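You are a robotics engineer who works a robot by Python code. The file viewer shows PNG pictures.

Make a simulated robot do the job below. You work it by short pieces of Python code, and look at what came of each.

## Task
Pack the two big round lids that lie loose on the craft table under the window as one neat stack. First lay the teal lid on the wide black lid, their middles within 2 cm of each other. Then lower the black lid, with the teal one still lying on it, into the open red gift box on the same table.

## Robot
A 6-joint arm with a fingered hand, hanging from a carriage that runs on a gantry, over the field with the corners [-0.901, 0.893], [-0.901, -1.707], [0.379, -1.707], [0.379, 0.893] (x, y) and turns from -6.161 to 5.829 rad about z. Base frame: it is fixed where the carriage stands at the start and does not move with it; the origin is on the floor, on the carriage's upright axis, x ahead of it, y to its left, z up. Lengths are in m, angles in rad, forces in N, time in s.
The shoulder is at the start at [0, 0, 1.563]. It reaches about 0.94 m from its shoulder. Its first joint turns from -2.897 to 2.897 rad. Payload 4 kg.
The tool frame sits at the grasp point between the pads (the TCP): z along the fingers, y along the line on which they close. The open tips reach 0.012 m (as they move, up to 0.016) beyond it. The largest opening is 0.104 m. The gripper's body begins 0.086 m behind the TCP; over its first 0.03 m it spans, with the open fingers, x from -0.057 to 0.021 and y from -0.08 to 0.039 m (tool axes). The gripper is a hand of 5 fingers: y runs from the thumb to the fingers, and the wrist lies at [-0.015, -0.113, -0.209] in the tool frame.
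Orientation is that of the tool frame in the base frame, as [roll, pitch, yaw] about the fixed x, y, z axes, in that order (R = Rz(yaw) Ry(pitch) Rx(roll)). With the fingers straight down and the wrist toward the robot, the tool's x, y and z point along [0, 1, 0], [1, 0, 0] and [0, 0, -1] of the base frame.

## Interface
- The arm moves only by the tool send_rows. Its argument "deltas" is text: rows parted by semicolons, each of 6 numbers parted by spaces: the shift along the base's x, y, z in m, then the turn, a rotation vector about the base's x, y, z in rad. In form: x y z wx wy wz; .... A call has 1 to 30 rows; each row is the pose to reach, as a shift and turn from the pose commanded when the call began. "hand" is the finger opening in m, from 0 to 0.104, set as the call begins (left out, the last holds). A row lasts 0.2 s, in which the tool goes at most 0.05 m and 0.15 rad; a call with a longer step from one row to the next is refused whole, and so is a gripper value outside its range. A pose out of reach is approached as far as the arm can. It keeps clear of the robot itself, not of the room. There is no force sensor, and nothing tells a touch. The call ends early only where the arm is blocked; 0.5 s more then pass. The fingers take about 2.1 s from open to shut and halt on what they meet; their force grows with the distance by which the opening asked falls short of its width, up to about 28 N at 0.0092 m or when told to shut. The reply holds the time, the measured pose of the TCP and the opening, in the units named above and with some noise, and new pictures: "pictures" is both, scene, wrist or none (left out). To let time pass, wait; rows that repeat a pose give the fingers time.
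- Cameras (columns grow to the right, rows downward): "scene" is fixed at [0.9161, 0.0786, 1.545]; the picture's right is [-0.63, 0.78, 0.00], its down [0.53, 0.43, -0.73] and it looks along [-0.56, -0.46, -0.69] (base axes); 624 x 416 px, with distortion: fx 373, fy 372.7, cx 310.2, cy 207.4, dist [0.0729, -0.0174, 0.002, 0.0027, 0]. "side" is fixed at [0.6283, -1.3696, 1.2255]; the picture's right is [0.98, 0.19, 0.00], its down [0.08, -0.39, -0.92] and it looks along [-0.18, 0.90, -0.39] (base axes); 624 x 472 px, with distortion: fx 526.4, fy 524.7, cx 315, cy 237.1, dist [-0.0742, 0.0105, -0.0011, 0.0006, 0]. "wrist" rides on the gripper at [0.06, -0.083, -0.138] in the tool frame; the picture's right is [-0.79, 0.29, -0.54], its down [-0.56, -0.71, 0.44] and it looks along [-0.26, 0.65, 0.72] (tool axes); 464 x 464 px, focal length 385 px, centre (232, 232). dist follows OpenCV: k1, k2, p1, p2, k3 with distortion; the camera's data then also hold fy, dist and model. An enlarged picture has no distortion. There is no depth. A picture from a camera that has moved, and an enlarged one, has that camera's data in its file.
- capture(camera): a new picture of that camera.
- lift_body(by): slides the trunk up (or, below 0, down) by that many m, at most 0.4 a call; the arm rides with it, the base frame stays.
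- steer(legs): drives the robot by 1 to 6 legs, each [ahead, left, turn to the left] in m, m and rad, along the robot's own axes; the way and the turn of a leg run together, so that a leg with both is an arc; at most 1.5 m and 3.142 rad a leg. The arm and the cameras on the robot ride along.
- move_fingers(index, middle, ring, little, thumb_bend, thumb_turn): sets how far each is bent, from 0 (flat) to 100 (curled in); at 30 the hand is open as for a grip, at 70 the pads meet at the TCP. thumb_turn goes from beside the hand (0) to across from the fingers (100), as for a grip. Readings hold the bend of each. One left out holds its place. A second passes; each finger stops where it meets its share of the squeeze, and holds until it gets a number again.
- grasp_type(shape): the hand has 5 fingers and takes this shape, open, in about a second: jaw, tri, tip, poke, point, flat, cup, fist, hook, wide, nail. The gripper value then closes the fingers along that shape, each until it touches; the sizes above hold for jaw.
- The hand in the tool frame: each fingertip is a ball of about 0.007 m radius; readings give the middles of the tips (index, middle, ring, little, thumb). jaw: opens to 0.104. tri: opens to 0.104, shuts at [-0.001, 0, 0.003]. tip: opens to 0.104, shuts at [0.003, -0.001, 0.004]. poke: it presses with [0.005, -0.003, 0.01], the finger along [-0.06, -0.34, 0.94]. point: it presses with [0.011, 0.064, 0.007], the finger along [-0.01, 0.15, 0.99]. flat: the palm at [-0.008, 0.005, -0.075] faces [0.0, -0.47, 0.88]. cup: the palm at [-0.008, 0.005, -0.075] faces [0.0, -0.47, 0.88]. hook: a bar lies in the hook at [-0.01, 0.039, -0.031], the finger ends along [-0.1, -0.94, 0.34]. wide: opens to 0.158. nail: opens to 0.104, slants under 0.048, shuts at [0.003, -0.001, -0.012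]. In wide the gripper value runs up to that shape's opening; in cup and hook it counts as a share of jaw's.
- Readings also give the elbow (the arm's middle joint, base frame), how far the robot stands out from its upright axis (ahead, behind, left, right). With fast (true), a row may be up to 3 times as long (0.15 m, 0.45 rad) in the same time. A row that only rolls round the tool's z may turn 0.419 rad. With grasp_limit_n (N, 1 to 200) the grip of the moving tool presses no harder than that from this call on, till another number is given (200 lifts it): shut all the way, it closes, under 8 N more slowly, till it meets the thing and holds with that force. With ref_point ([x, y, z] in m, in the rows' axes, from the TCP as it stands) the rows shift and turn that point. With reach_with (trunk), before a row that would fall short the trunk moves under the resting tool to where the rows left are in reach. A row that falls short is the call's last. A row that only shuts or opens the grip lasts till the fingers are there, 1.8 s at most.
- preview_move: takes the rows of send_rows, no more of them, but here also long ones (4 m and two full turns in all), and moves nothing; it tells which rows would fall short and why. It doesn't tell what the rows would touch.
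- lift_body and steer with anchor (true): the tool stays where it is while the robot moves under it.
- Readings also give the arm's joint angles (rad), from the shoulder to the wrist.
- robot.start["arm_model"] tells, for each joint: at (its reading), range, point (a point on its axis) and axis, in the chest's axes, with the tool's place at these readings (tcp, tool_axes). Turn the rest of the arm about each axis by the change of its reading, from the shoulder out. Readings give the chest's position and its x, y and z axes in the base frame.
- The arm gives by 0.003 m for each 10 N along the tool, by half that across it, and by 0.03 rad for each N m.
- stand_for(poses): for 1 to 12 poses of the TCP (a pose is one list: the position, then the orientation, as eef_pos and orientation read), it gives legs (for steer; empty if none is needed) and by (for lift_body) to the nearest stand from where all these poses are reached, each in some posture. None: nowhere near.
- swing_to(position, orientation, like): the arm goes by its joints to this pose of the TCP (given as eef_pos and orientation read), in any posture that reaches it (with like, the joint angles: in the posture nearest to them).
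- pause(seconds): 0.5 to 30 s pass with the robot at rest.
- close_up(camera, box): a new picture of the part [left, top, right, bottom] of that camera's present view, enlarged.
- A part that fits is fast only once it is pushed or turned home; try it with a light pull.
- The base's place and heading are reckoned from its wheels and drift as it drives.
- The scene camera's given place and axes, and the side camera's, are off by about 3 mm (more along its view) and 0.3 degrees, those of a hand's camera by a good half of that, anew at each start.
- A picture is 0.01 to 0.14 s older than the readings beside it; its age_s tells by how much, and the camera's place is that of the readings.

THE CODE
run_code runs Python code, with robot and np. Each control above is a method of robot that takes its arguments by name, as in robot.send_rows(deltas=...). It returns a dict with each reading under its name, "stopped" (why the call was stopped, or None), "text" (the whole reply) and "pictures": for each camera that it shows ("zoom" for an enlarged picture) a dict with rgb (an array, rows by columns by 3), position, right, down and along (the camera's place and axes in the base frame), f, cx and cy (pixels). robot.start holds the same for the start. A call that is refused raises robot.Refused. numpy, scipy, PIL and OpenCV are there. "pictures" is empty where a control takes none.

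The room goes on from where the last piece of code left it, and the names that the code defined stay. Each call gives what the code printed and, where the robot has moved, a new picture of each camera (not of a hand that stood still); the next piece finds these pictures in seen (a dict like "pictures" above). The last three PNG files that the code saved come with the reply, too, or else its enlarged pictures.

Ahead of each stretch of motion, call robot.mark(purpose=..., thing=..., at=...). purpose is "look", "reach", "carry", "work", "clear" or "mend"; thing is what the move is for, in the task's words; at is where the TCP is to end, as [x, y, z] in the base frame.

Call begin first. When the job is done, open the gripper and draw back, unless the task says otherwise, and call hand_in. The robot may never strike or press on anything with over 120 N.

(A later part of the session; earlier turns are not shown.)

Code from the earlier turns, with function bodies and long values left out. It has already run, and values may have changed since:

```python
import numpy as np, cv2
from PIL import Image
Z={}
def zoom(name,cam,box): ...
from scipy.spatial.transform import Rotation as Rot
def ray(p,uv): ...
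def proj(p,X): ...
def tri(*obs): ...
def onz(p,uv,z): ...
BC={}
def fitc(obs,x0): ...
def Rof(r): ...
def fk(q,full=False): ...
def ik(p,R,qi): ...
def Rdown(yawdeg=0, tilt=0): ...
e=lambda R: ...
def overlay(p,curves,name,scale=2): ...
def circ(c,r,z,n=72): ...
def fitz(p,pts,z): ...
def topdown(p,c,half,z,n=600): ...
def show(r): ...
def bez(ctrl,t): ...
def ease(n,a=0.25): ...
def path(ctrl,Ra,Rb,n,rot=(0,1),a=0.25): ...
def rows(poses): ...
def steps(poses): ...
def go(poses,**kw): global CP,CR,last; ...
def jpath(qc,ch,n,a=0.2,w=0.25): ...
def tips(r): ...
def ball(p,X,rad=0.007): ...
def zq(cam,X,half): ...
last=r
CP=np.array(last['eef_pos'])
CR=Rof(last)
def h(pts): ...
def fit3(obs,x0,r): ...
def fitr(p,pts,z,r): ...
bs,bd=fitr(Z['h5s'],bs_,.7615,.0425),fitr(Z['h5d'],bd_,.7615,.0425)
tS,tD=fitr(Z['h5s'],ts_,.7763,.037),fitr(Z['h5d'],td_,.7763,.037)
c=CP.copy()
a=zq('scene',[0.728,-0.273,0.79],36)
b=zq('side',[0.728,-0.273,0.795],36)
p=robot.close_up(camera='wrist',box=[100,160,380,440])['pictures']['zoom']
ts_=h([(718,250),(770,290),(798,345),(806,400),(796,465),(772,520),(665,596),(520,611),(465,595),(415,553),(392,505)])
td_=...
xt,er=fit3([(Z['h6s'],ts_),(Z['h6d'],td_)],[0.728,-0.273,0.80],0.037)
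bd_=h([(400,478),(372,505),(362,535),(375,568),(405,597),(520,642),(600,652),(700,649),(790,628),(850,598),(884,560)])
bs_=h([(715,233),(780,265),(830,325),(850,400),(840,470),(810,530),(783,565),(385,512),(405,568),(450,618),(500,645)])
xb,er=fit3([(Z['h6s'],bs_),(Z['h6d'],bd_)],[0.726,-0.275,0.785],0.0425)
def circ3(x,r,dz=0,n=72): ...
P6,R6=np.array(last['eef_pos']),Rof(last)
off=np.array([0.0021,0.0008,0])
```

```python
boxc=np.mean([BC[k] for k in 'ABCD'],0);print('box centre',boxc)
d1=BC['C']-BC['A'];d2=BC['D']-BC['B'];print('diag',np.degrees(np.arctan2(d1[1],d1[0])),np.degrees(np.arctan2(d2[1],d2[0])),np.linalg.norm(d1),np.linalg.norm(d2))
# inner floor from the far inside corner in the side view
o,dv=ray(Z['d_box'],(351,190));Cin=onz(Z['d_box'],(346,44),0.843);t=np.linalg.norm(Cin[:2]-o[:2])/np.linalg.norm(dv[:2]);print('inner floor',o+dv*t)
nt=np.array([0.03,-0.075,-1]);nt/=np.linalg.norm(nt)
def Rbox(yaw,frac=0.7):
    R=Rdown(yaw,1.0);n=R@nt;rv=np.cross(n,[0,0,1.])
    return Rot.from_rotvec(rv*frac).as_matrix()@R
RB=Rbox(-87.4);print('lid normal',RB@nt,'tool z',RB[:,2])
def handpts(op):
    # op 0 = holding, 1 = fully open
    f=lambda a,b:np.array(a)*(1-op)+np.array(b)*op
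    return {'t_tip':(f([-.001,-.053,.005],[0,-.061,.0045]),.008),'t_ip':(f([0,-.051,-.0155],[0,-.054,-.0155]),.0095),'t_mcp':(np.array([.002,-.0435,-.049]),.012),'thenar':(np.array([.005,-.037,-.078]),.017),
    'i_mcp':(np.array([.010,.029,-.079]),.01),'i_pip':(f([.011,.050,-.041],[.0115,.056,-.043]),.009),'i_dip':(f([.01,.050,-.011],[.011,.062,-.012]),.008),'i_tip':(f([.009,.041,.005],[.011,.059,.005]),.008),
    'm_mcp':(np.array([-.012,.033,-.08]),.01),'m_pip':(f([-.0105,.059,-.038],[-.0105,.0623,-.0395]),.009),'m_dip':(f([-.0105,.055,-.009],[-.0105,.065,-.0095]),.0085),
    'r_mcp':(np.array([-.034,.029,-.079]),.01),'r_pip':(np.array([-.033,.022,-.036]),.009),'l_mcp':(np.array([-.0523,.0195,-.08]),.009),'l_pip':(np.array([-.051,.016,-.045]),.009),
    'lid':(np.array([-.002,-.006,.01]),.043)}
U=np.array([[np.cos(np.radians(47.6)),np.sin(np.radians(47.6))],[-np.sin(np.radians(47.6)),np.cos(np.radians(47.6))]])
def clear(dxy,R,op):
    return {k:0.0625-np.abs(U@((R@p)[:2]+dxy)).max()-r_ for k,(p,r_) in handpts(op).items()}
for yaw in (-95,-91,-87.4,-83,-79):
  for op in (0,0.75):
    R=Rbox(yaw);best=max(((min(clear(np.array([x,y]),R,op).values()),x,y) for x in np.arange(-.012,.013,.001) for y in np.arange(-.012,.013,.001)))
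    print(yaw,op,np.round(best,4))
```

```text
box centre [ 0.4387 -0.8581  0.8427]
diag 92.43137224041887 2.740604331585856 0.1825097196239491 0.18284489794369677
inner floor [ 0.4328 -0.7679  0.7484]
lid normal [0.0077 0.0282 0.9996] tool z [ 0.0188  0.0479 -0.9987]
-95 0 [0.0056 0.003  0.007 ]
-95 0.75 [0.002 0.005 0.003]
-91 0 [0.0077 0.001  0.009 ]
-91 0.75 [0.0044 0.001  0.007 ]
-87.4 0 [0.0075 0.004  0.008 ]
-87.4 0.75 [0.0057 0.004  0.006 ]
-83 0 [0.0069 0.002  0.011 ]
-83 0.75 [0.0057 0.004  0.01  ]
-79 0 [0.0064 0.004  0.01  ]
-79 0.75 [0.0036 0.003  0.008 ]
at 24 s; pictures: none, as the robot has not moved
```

```python
RB=Rbox(-86)
hov=np.array([boxc[0]+0.003-0.001,boxc[1]+0.008-0.001,0.880])
ch=np.array(last['chest position']);Rc=np.array(last['chest axes']).T
ctrl=[CP,[0.727,-0.272,0.92],[0.68,-0.50,0.90],[0.58,-0.80,0.895],hov]
ts=np.linspace(0,1,400);PP=np.array([bez(ctrl,t) for t in ts]);L=np.r_[0,np.cumsum(np.linalg.norm(np.diff(PP,axis=0),axis=1))];print(L[-1]);L/=L[-1]
yaw0=np.degrees(np.arctan2(CR[1,1],CR[0,1]))
Rlev=Rot.from_euler('z',yaw0+86,degrees=True).as_matrix()@RB
rvl=Rot.from_matrix(Rlev@CR.T).as_rotvec();print(np.degrees(rvl))
pc=[];q=np.array(last['joint angles'])
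for s_ in ease(28,0.22):
    p=np.array([np.interp(s_,L,PP[:,i]) for i in range(3)])
    w=np.clip((s_-0.03)/0.97,0,1)
    R=Rot.from_euler('z',-(yaw0+86)*w,degrees=True).as_matrix()@Rot.from_rotvec(rvl*min(1,s_/0.15)).as_matrix()@CR
    pc.append((p,R));q,er=ik(Rc.T@(p-ch),Rc.T@R,q)
    cam=p+R@np.array([.06,-.083,-.138]);fin=p+R@np.array([0,.07,-.04]);lit=p+R@np.array([-.06,.03,-.08])
    print(p,q,round(er,4),'bottle',round(min(np.linalg.norm(x[:2]-[0.65,-0.976]) for x in (cam,fin,lit)),3))
print(steps(pc));print(robot.preview_move(deltas=rows(pc))['text'])
```

```text
0.7121459091847332
[-2.4838  2.9034  0.0004]
[ 0.7279 -0.2709  0.7926] [ 0.7767  0.0554  0.      1.173  -0.6321 -0.6566 -0.3266] 0.0 bottle 0.665
[ 0.7277 -0.2715  0.8006] [ 0.7799  0.0475  0.      1.2117 -0.6487 -0.6868 -0.3035] 0.0 bottle 0.665
[ 0.7271 -0.2743  0.8135] [ 0.788   0.0319  0.      1.2774 -0.6741 -0.7343 -0.2614] 0.0 bottle 0.664
[ 0.7253 -0.2819  0.8302] [ 0.7916 -0.0078  0.      1.3848 -0.6631 -0.7899 -0.1855] 0.0 bottle 0.663
[ 0.7217 -0.2974  0.8478] [ 0.814  -0.0547  0.      1.5001 -0.6553 -0.8523 -0.108 ] 0.0 bottle 0.658
[ 0.7158 -0.3213  0.8632] [ 0.8593 -0.1064  0.      1.6097 -0.6481 -0.9124 -0.0385] 0.0 bottle 0.645
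[ 0.7083 -0.3509  0.8746] [ 0.925  -0.1651  0.      1.7055 -0.6304 -0.9476  0.0055] 0.0 bottle 0.607
[ 0.7    -0.3814  0.8823] [ 0.9993 -0.2219  0.      1.7807 -0.6022 -0.962   0.0252] 0.0 bottle 0.568
[ 0.6912 -0.4124  0.8875] [ 1.08   -0.2721  0.      1.8388 -0.571  -0.9684  0.0333] 0.0 bottle 0.528
[ 0.6819 -0.4434  0.8911] [ 1.1671 -0.3152  0.      1.8833 -0.5407 -0.9695  0.0347] 0.0 bottle 0.489
[ 0.6721 -0.4744  0.8935] [ 1.2602 -0.3506  0.      1.9165 -0.5138 -0.9676  0.0329] 0.0 bottle 0.45
[ 0.6619 -0.5053  0.895 ] [ 1.3582 -0.378   0.      1.94   -0.4908 -0.9642  0.03  ] 0.0 bottle 0.413
[ 0.651  -0.5361  0.8958] [ 1.4587 -0.397   0.      1.9553 -0.4705 -0.9608  0.0272] 0.0 bottle 0.377
[ 0.6396 -0.5666  0.8962] [ 1.5585 -0.408   0.      1.9634 -0.4502 -0.9581  0.0254] 0.0 bottle 0.342
[ 0.6276 -0.5969  0.8961] [ 1.6539 -0.4112  0.      1.9652 -0.4267 -0.9566  0.0249] 0.0 bottle 0.31
[ 0.6149 -0.6269  0.8956] [ 1.742  -0.4072  0.      1.9613 -0.3969 -0.9565  0.0258] 0.0 bottle 0.281
[ 0.6013 -0.6566  0.8949] [ 1.8207 -0.3969  0.      1.9523 -0.3586 -0.9575  0.0277] 0.0 bottle 0.255
[ 0.5868 -0.6857  0.8939] [ 1.8894 -0.3809  0.      1.9386 -0.3108 -0.9595  0.0302] 0.0 bottle 0.234
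[ 0.5713 -0.7144  0.8926] [ 1.9489 -0.3599  0.      1.9205 -0.2538 -0.962   0.0327] 0.0 bottle 0.212
[ 0.5545 -0.7423  0.8912] [ 2.0009 -0.3349  0.      1.8983 -0.1889 -0.9645  0.0347] 0.0 bottle 0.184
[ 0.5361 -0.7691  0.8895] [ 2.0476 -0.3068  0.      1.8722 -0.1181 -0.9665  0.036 ] 0.0 bottle 0.164
[ 0.5158 -0.7945  0.8876] [ 2.0917 -0.2768  0.      1.843  -0.0443 -0.9673  0.0368] 0.0 bottle 0.157
[ 0.4957 -0.8154  0.8856] [ 2.1312 -0.25    0.      1.8152  0.0216 -0.9663  0.0374] 0.0 bottle 0.162
[ 0.4775 -0.8307  0.8838] [ 2.165  -0.2296  0.      1.7925  0.0737 -0.964   0.0382] 0.0 bottle 0.174
[ 0.4621 -0.8409  0.8823] [ 2.1927 -0.216   0.      1.776   0.1124 -0.9612  0.0393] 0.0 bottle 0.189
[ 0.4504 -0.847   0.881 ] [ 2.2135 -0.2081  0.      1.7653  0.1389 -0.9585  0.0405] 0.0 bottle 0.201
[ 0.4432 -0.8501  0.8803] [ 2.2262 -0.2043  0.      1.7596  0.1543 -0.9566  0.0414] 0.0 bottle 0.209
[ 0.4407 -0.8511  0.88  ] [ 2.2305 -0.2032  0.      1.7578  0.1593 -0.9559  0.0417] 0.0 bottle 0.212
(np.float64(0.032600393323043694), 0.11877950563393001)
every row is in reach
fingertips at the last pose, as now bent (base frame): [[0.452, -0.891, 0.874], [0.433, -0.892, 0.873], [0.412, -0.849, 0.944], [0.396, -0.849, 0.948], [0.436, -0.8, 0.879]]
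at 24 s; pictures: scene, wrist, side
```

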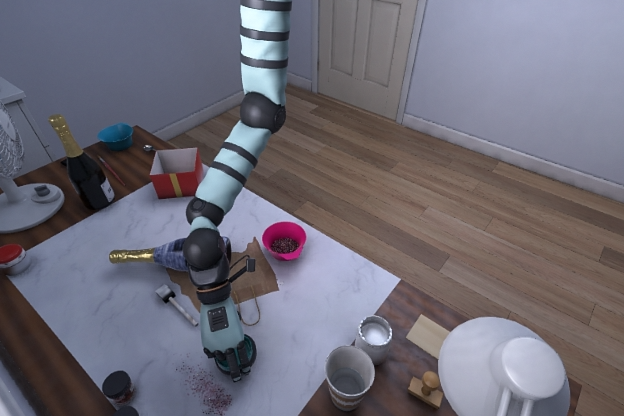

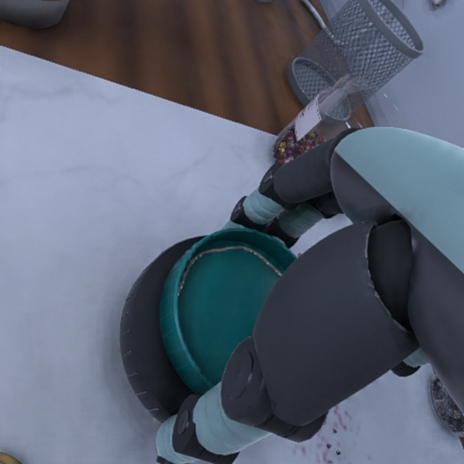

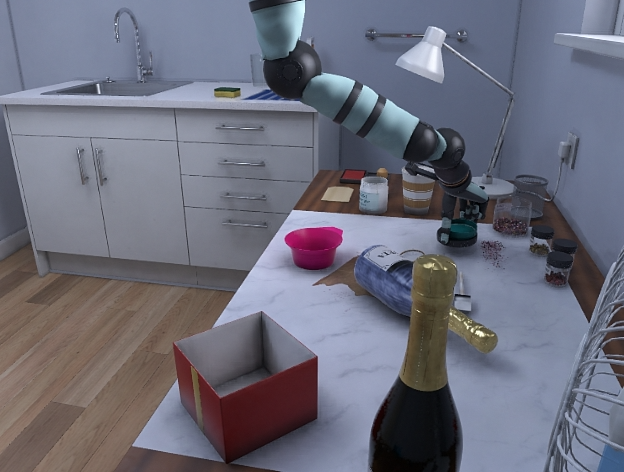

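```python
r=go(pc,pictures='both')
a=zq('scene',[0.44,-0.855,0.86],42);b=zq('side',[0.44,-0.855,0.875],90)
Z['h7s'],Z['h7d']=a,b
overlay(a,[(ball(a,t),(0,255,0)) for t in tips(last)[[0,1,4]]],'a.png')
overlay(b,[(ball(b,t),(0,255,0)) for t in tips(last)[[0,1,4]]],'b.png')
w=r['pictures']['wrist'];Z['h7w']=w
def edges(C,n=25): return np.vstack([np.linspace(C[i],C[(i+1)%4],n) for i in range(4)])
rim=edges([BC[k] for k in 'ABCD'])
overlay(w,[(rim,(255,255,0))],'w.png');
```

```text
stopped None
time 29.8
eef_pos [0.4383, -0.8511, 0.8791]
orientation [-3.098, -0.024, 0.07]
grip_width 0.0796
bend [44.0, 44.0, 100.0, 100.0, 36.0, 98.0]
fingertips [[0.0087, 0.0407, 0.0049], [-0.0101, 0.0408, 0.0055], [-0.027, -0.0048, -0.0665], [-0.0442, -0.0072, -0.0717], [0.0009, -0.0518, 0.0025]]
joint angles [2.239, -0.209, 0.0, 1.759, 0.145, -0.949, 0.049]
robot x, y, heading [0.3531, -0.4743, 0.925]
chest position [0.3525, -0.4723, 1.5124]
err [-0.0024 -0.     -0.0009] [-0.0032 -0.0033  0.0008]
at 30 s; pictures: scene, wrist, side, a.png, b.png, w.png
```

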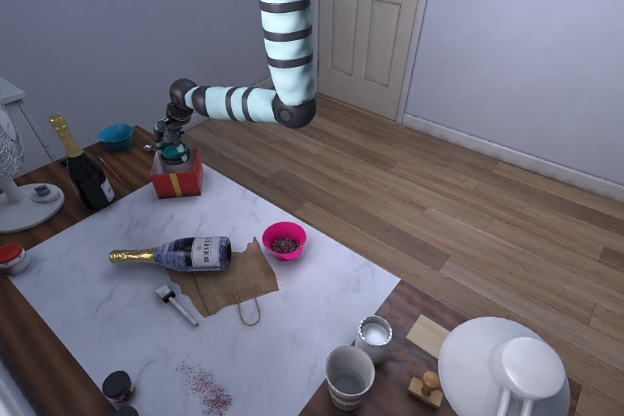

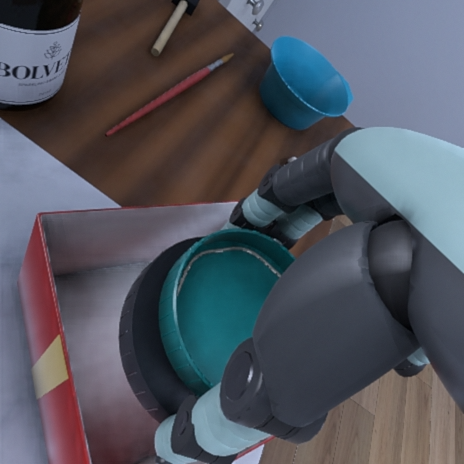

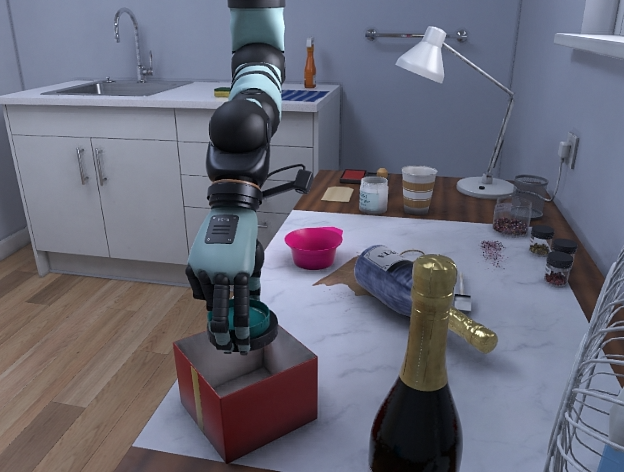

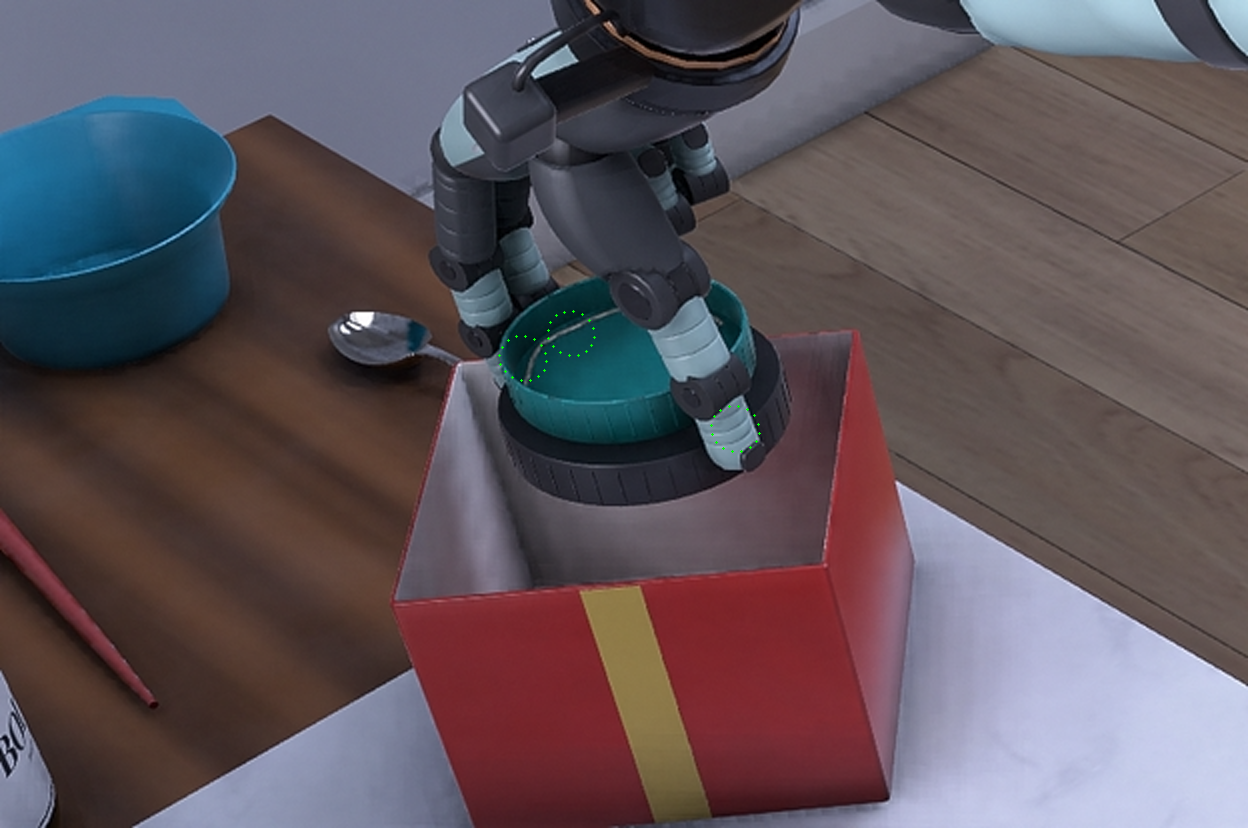

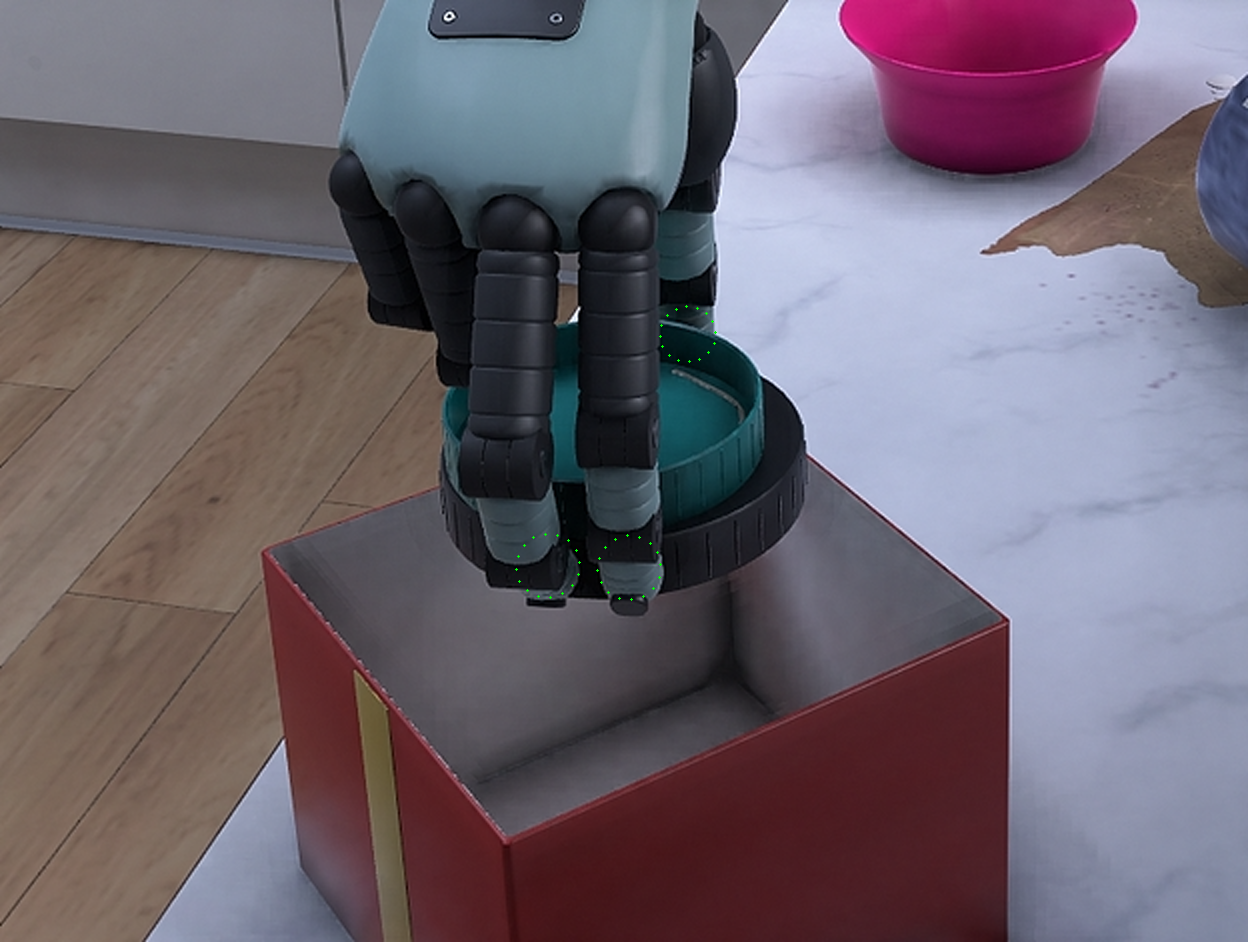

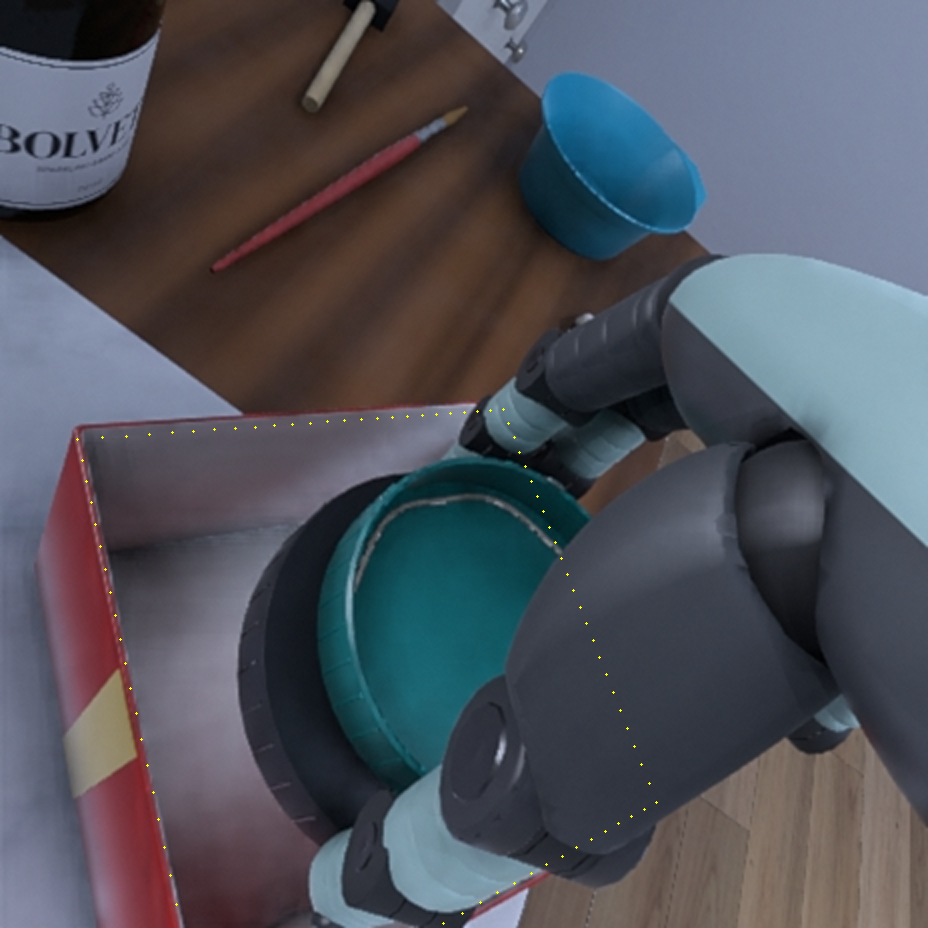

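```python
P7,R7=np.array(last['eef_pos']),Rof(last)
ts_=h([(500,357),(512,325),(550,294),(600,277),(720,287),(748,320),(665,395),(610,402),(555,398),(515,383)])
td_=h([(442,410),(452,388),(565,324),(670,322),(725,340),(757,372),(763,398),(750,430),(710,457),(668,470),(455,448)])
xt,er=fit3([(Z['h7s'],ts_),(Z['h7d'],td_)],[0.44,-0.855,0.89],0.037);print('teal',xt,er)
bb_s=h([(515,465),(550,492),(610,505),(670,500),(720,483),(780,435),(790,405)])
bb_d=h([(443,515),(460,550),(485,572),(590,599),(680,590),(740,572),(790,532),(806,490)])
xb,er=fit3([(Z['h7s'],bb_s),(Z['h7d'],bb_d)],[0.44,-0.855,0.86],0.0428);print('black bottom',xb,er)
print('teal tool',R7.T@(xt[:3]-P7),'black bottom tool',R7.T@(xb[:3]-P7))
# box rim in the wrist picture (reading frame)
w=Z['h7w']
e_DA=h([(78,427),(240,414),(470,403)]);e_DC=h([(76,430),(120,672),(134,757),(177,920)]);e_CB=h([(478,918),(545,878)])
for zr in (0.8427,0.845,0.847):
    out=[]
    for pts,ax in((e_DA,1),(e_DC,0),(e_CB,1)):
        X=np.array([onz(w,uv,zr)[:2] for uv in pts]);out.append((X-boxc[:2])@U.T)
    print(zr,[o_.round(4).tolist() for o_ in out])
print({k:(U@(BC[k][:2]-boxc[:2])).round(4) for k in 'ABCD'})
for k,n in(('h7s','a.png'),('h7d','b.png')):
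    p=Z[k]
    overlay(p,[(circ3(xt,.037),(255,255,0)),(circ3(xb,.0428),(255,0,0)),(rim,(0,255,255))]+[(ball(p,P7+R7@q_,r_),(0,255,0)) for kk,(q_,r_) in handpts(0).items() if kk!='lid'],n)
```

```text
teal [ 0.4331 -0.8509  0.8905 -0.0068  0.0041] 0.0032552112330795913
black bottom [ 0.4354 -0.8499  0.8606  0.0048  0.0837] 0.0012756503867395047
teal tool [-0.0049 -0.0011 -0.0114] black bottom tool [-0.0032 -0.0006  0.0185]
0.8427 [[[0.0643, -0.0678], [0.0248, -0.0684], [-0.0519, -0.0669]], [[0.0648, -0.0671], [0.0661, -0.0093], [0.0668, 0.0084], [0.0651, 0.0405]], [[0.0016, 0.0672], [-0.02, 0.067]]]
0.845 [[[0.0648, -0.0667], [0.0258, -0.0673], [-0.05, -0.0657]], [[0.0653, -0.066], [0.0666, -0.0089], [0.0672, 0.0085], [0.0656, 0.0402]], [[0.0028, 0.0666], [-0.0185, 0.0664]]]
0.847 [[[0.0652, -0.0657], [0.0266, -0.0663], [-0.0483, -0.0648]], [[0.0657, -0.065], [0.067, -0.0086], [0.0676, 0.0087], [0.066, 0.04]], [[0.0039, 0.0661], [-0.0171, 0.0659]]]
{'A': array([-0.0649, -0.064 ]), 'B': array([-0.0647,  0.0642]), 'C': array([0.0646, 0.0646]), 'D': array([ 0.065 , -0.0648])}
at 30 s; pictures: a.png, b.png
```

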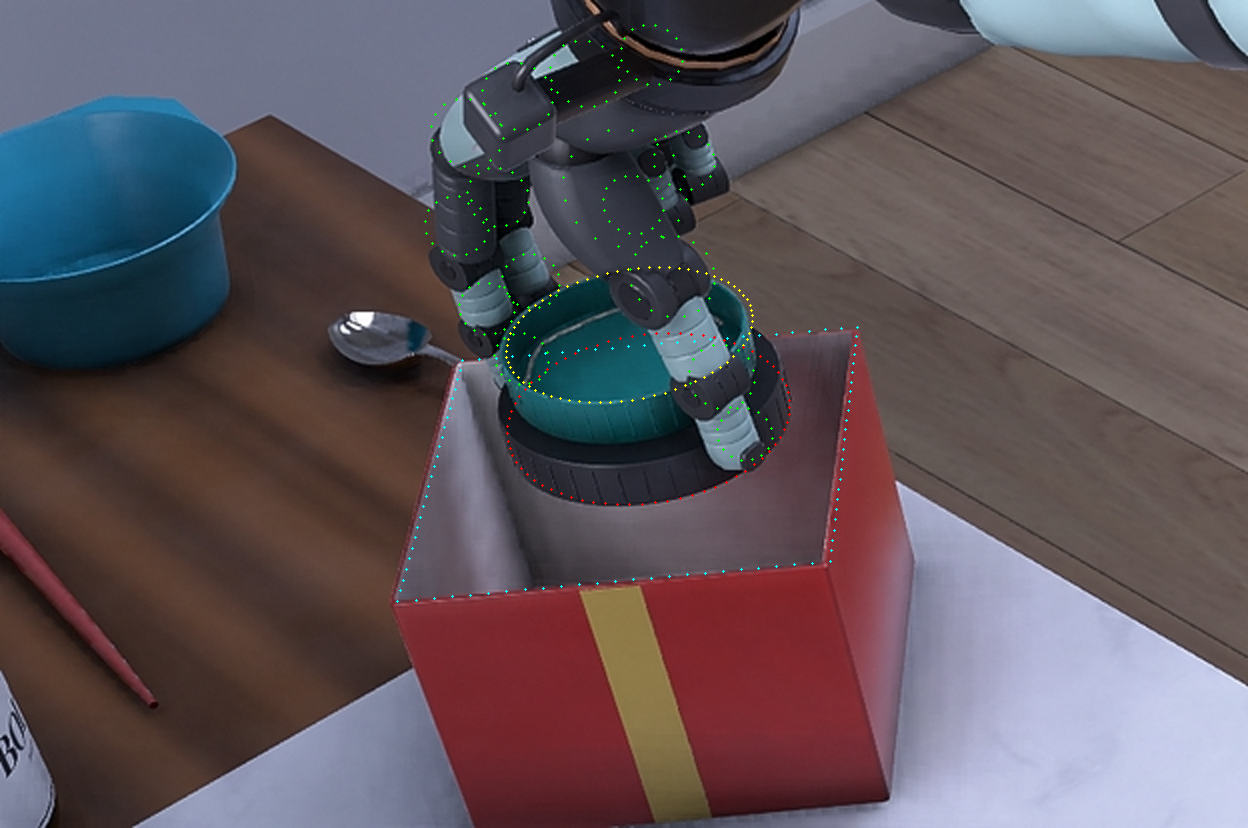

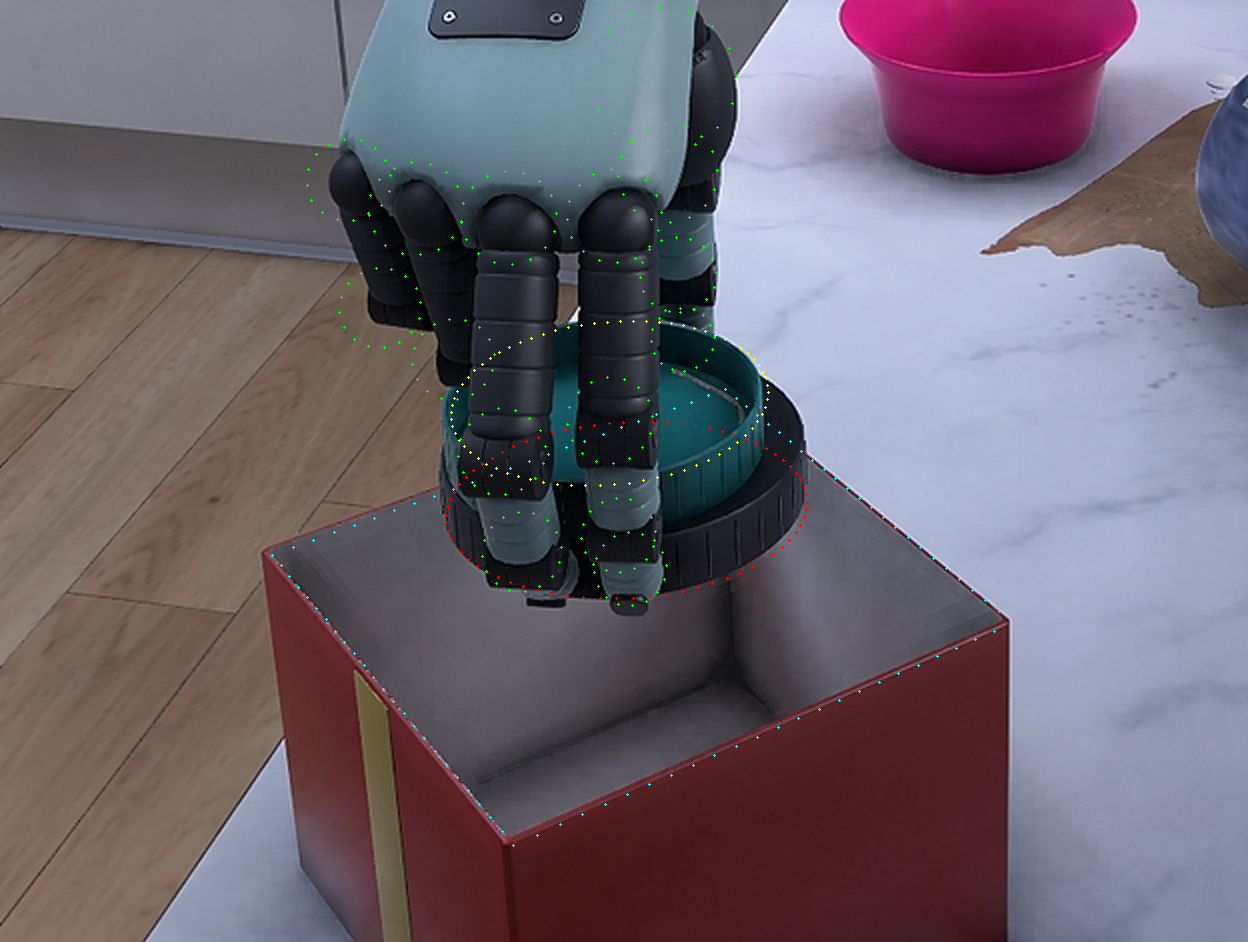

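```python
g=np.array([0.4425,-0.8502,0.787])
robot.mark(purpose='carry',thing='black lid with the teal lid on it',at=[0.4425,-0.8502,0.767])
r=go(path([CP,[g[0],g[1],0.872],[g[0],g[1],0.85],g],CR,CR,10,a=0.3),pictures='both')
def boxview():
    a=zq('scene',[0.44,-0.855,0.83],36);b=zq('side',[0.44,-0.855,0.83],75)
    overlay(a,[(rim,(0,255,255))],'a.png');overlay(b,[(rim,(0,255,255))],'b.png')
    w=robot.capture(camera='wrist')['pictures']['wrist'];overlay(w,[(rim+[0.001,0.001,0.005],(255,255,0))],'w.png')
    return a,b,w
Z['h8s'],Z['h8d'],Z['h8w']=boxview()
print({k:round(v,4) for k,v in clear(np.array(last['eef_pos'][:2])-boxc[:2],Rof(last),0).items()})
```

```text
stopped None
time 32.2
eef_pos [0.4419, -0.8505, 0.7853]
orientation [-3.098, -0.024, 0.072]
grip_width 0.0795
bend [44.0, 44.0, 100.0, 100.0, 36.0, 98.0]
fingertips [[0.0087, 0.0407, 0.0049], [-0.0101, 0.0408, 0.0055], [-0.027, -0.0048, -0.0665], [-0.0442, -0.0072, -0.0717], [0.0009, -0.0518, 0.0025]]
joint angles [2.243, -0.141, 0.0, 1.401, 0.105, -0.66, 0.098]
robot x, y, heading [0.3531, -0.4743, 0.925]
chest position [0.3525, -0.4723, 1.5124]
err [-0.0006 -0.0003 -0.0017] [-0.0032 -0.0033  0.0028]
{'t_tip': np.float64(0.0109), 't_ip': np.float64(0.011), 't_mcp': np.float64(0.0138), 'thenar': np.float64(0.0124), 'i_mcp': np.float64(0.0261), 'i_pip': np.float64(0.0118), 'i_dip': np.float64(0.0139), 'i_tip': np.float64(0.0214), 'm_mcp': np.float64(0.0251), 'm_pip': np.float64(0.0113), 'm_dip': np.float64(0.0159), 'r_mcp': np.float64(0.0119), 'r_pip': np.float64(0.0205), 'l_mcp': np.float64(0.0061), 'l_pip': np.float64(0.0111), 'lid': np.float64(0.0086)}
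at 32 s; pictures: scene, wrist, side, a.png, b.png, w.png
```

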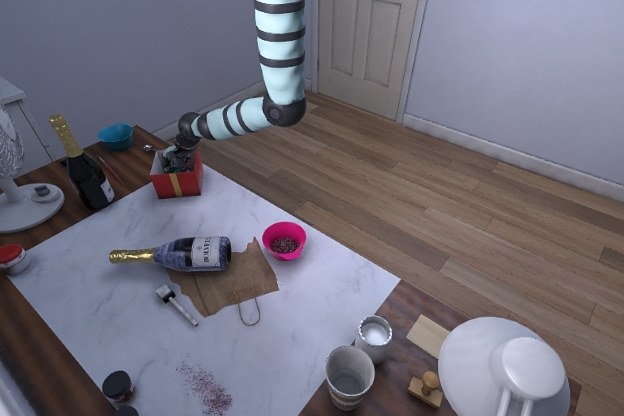

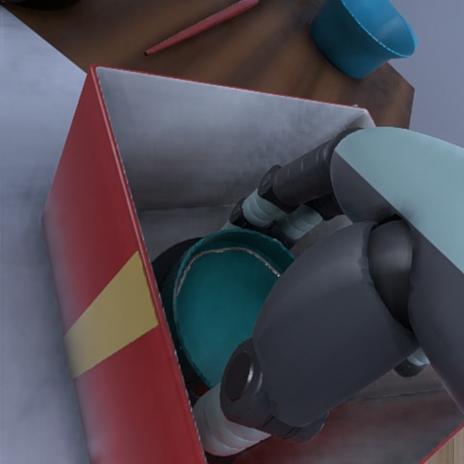

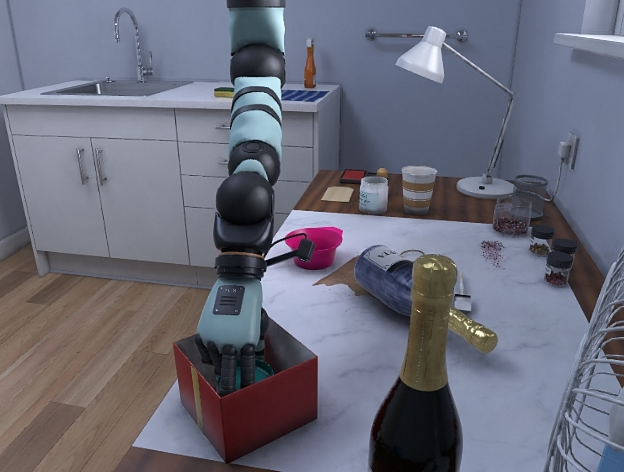

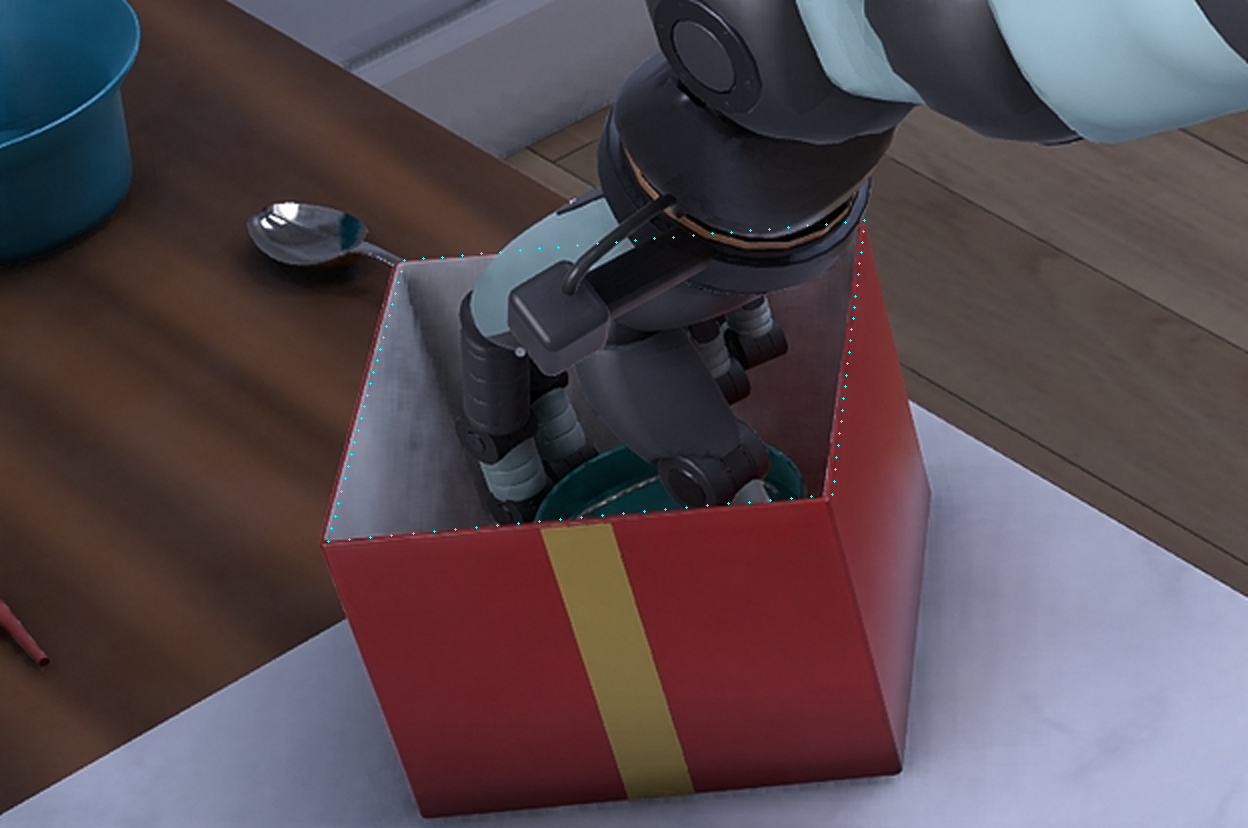

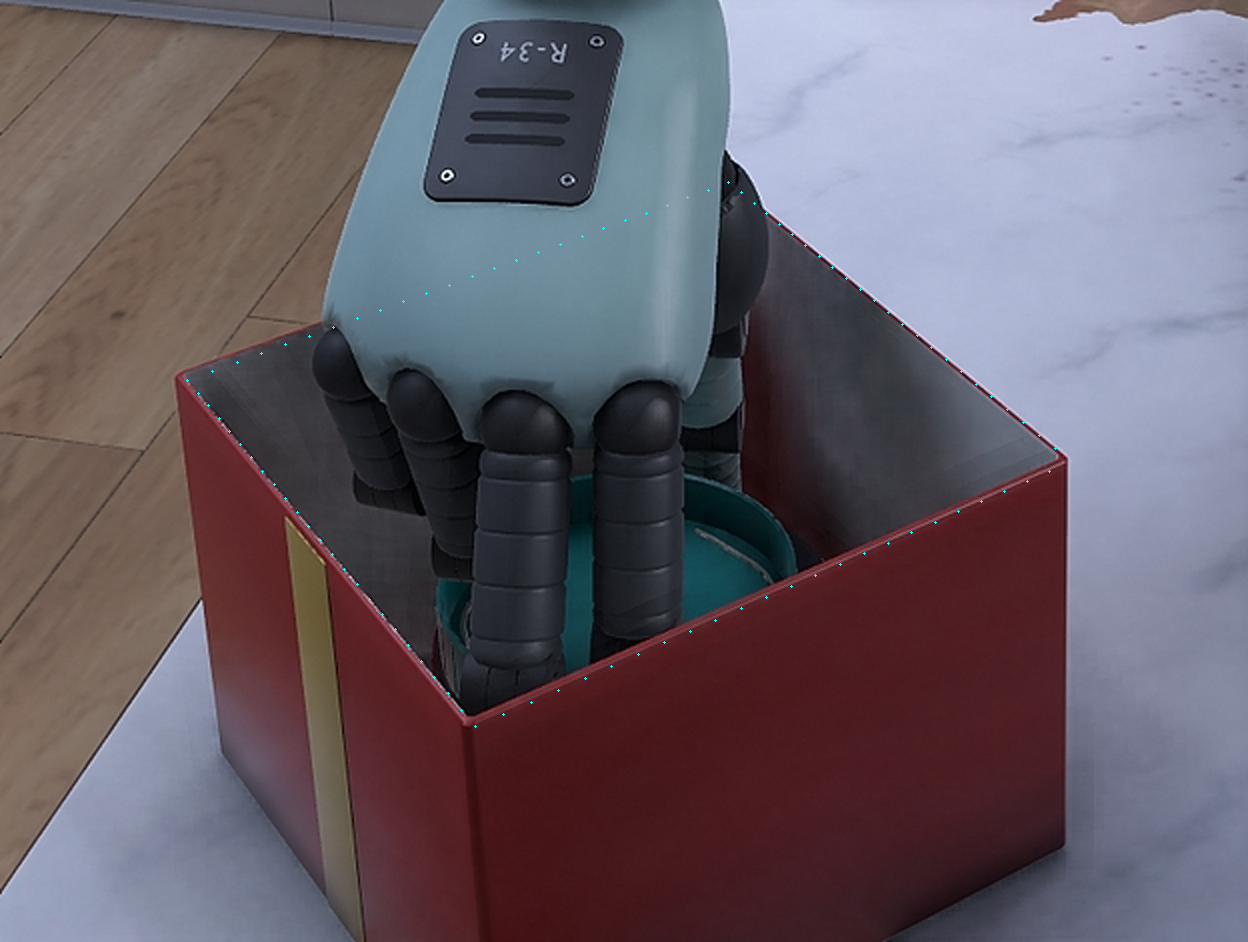

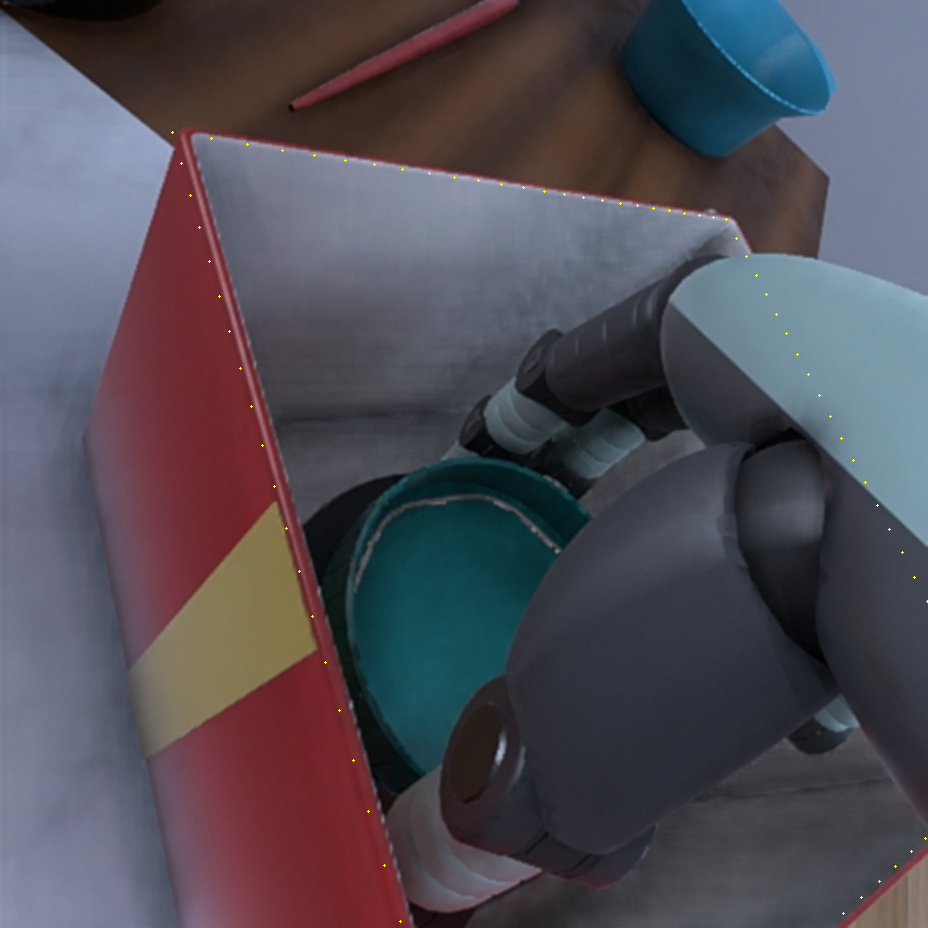

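```python
c=CP.copy()
r=go([(np.array([c[0],c[1],z]),CR) for z in (0.783,0.777,0.7725,0.7697,0.768)],pictures='both')
Z['h9s'],Z['h9d'],Z['h9w']=boxview()
A=Z['h8w']['rgb'][200:400,150:330];B=Z['h9w']['rgb'][200:400,150:330]
Image.fromarray(np.hstack([A,B])).resize((1260,700),Image.LANCZOS).save('a.png')
```

```text
stopped None
time 33.6
eef_pos [0.4422, -0.8491, 0.7676]
orientation [-3.098, -0.024, 0.072]
grip_width 0.0794
bend [44.0, 44.0, 100.0, 100.0, 36.0, 98.0]
fingertips [[0.0093, 0.0399, 0.0054], [-0.0101, 0.0411, 0.0039], [-0.027, -0.0048, -0.0665], [-0.0442, -0.0072, -0.0717], [0.0007, -0.0522, 0.0028]]
joint angles [2.239, -0.119, 0.0, 1.318, 0.103, -0.599, 0.106]
robot x, y, heading [0.3531, -0.4743, 0.925]
chest position [0.3525, -0.4724, 1.5124]
err [-0.0003  0.0011 -0.0004] [-0.0032 -0.0033  0.0028]
at 34 s; pictures: scene, wrist, side, b.png, w.png, a.png
```

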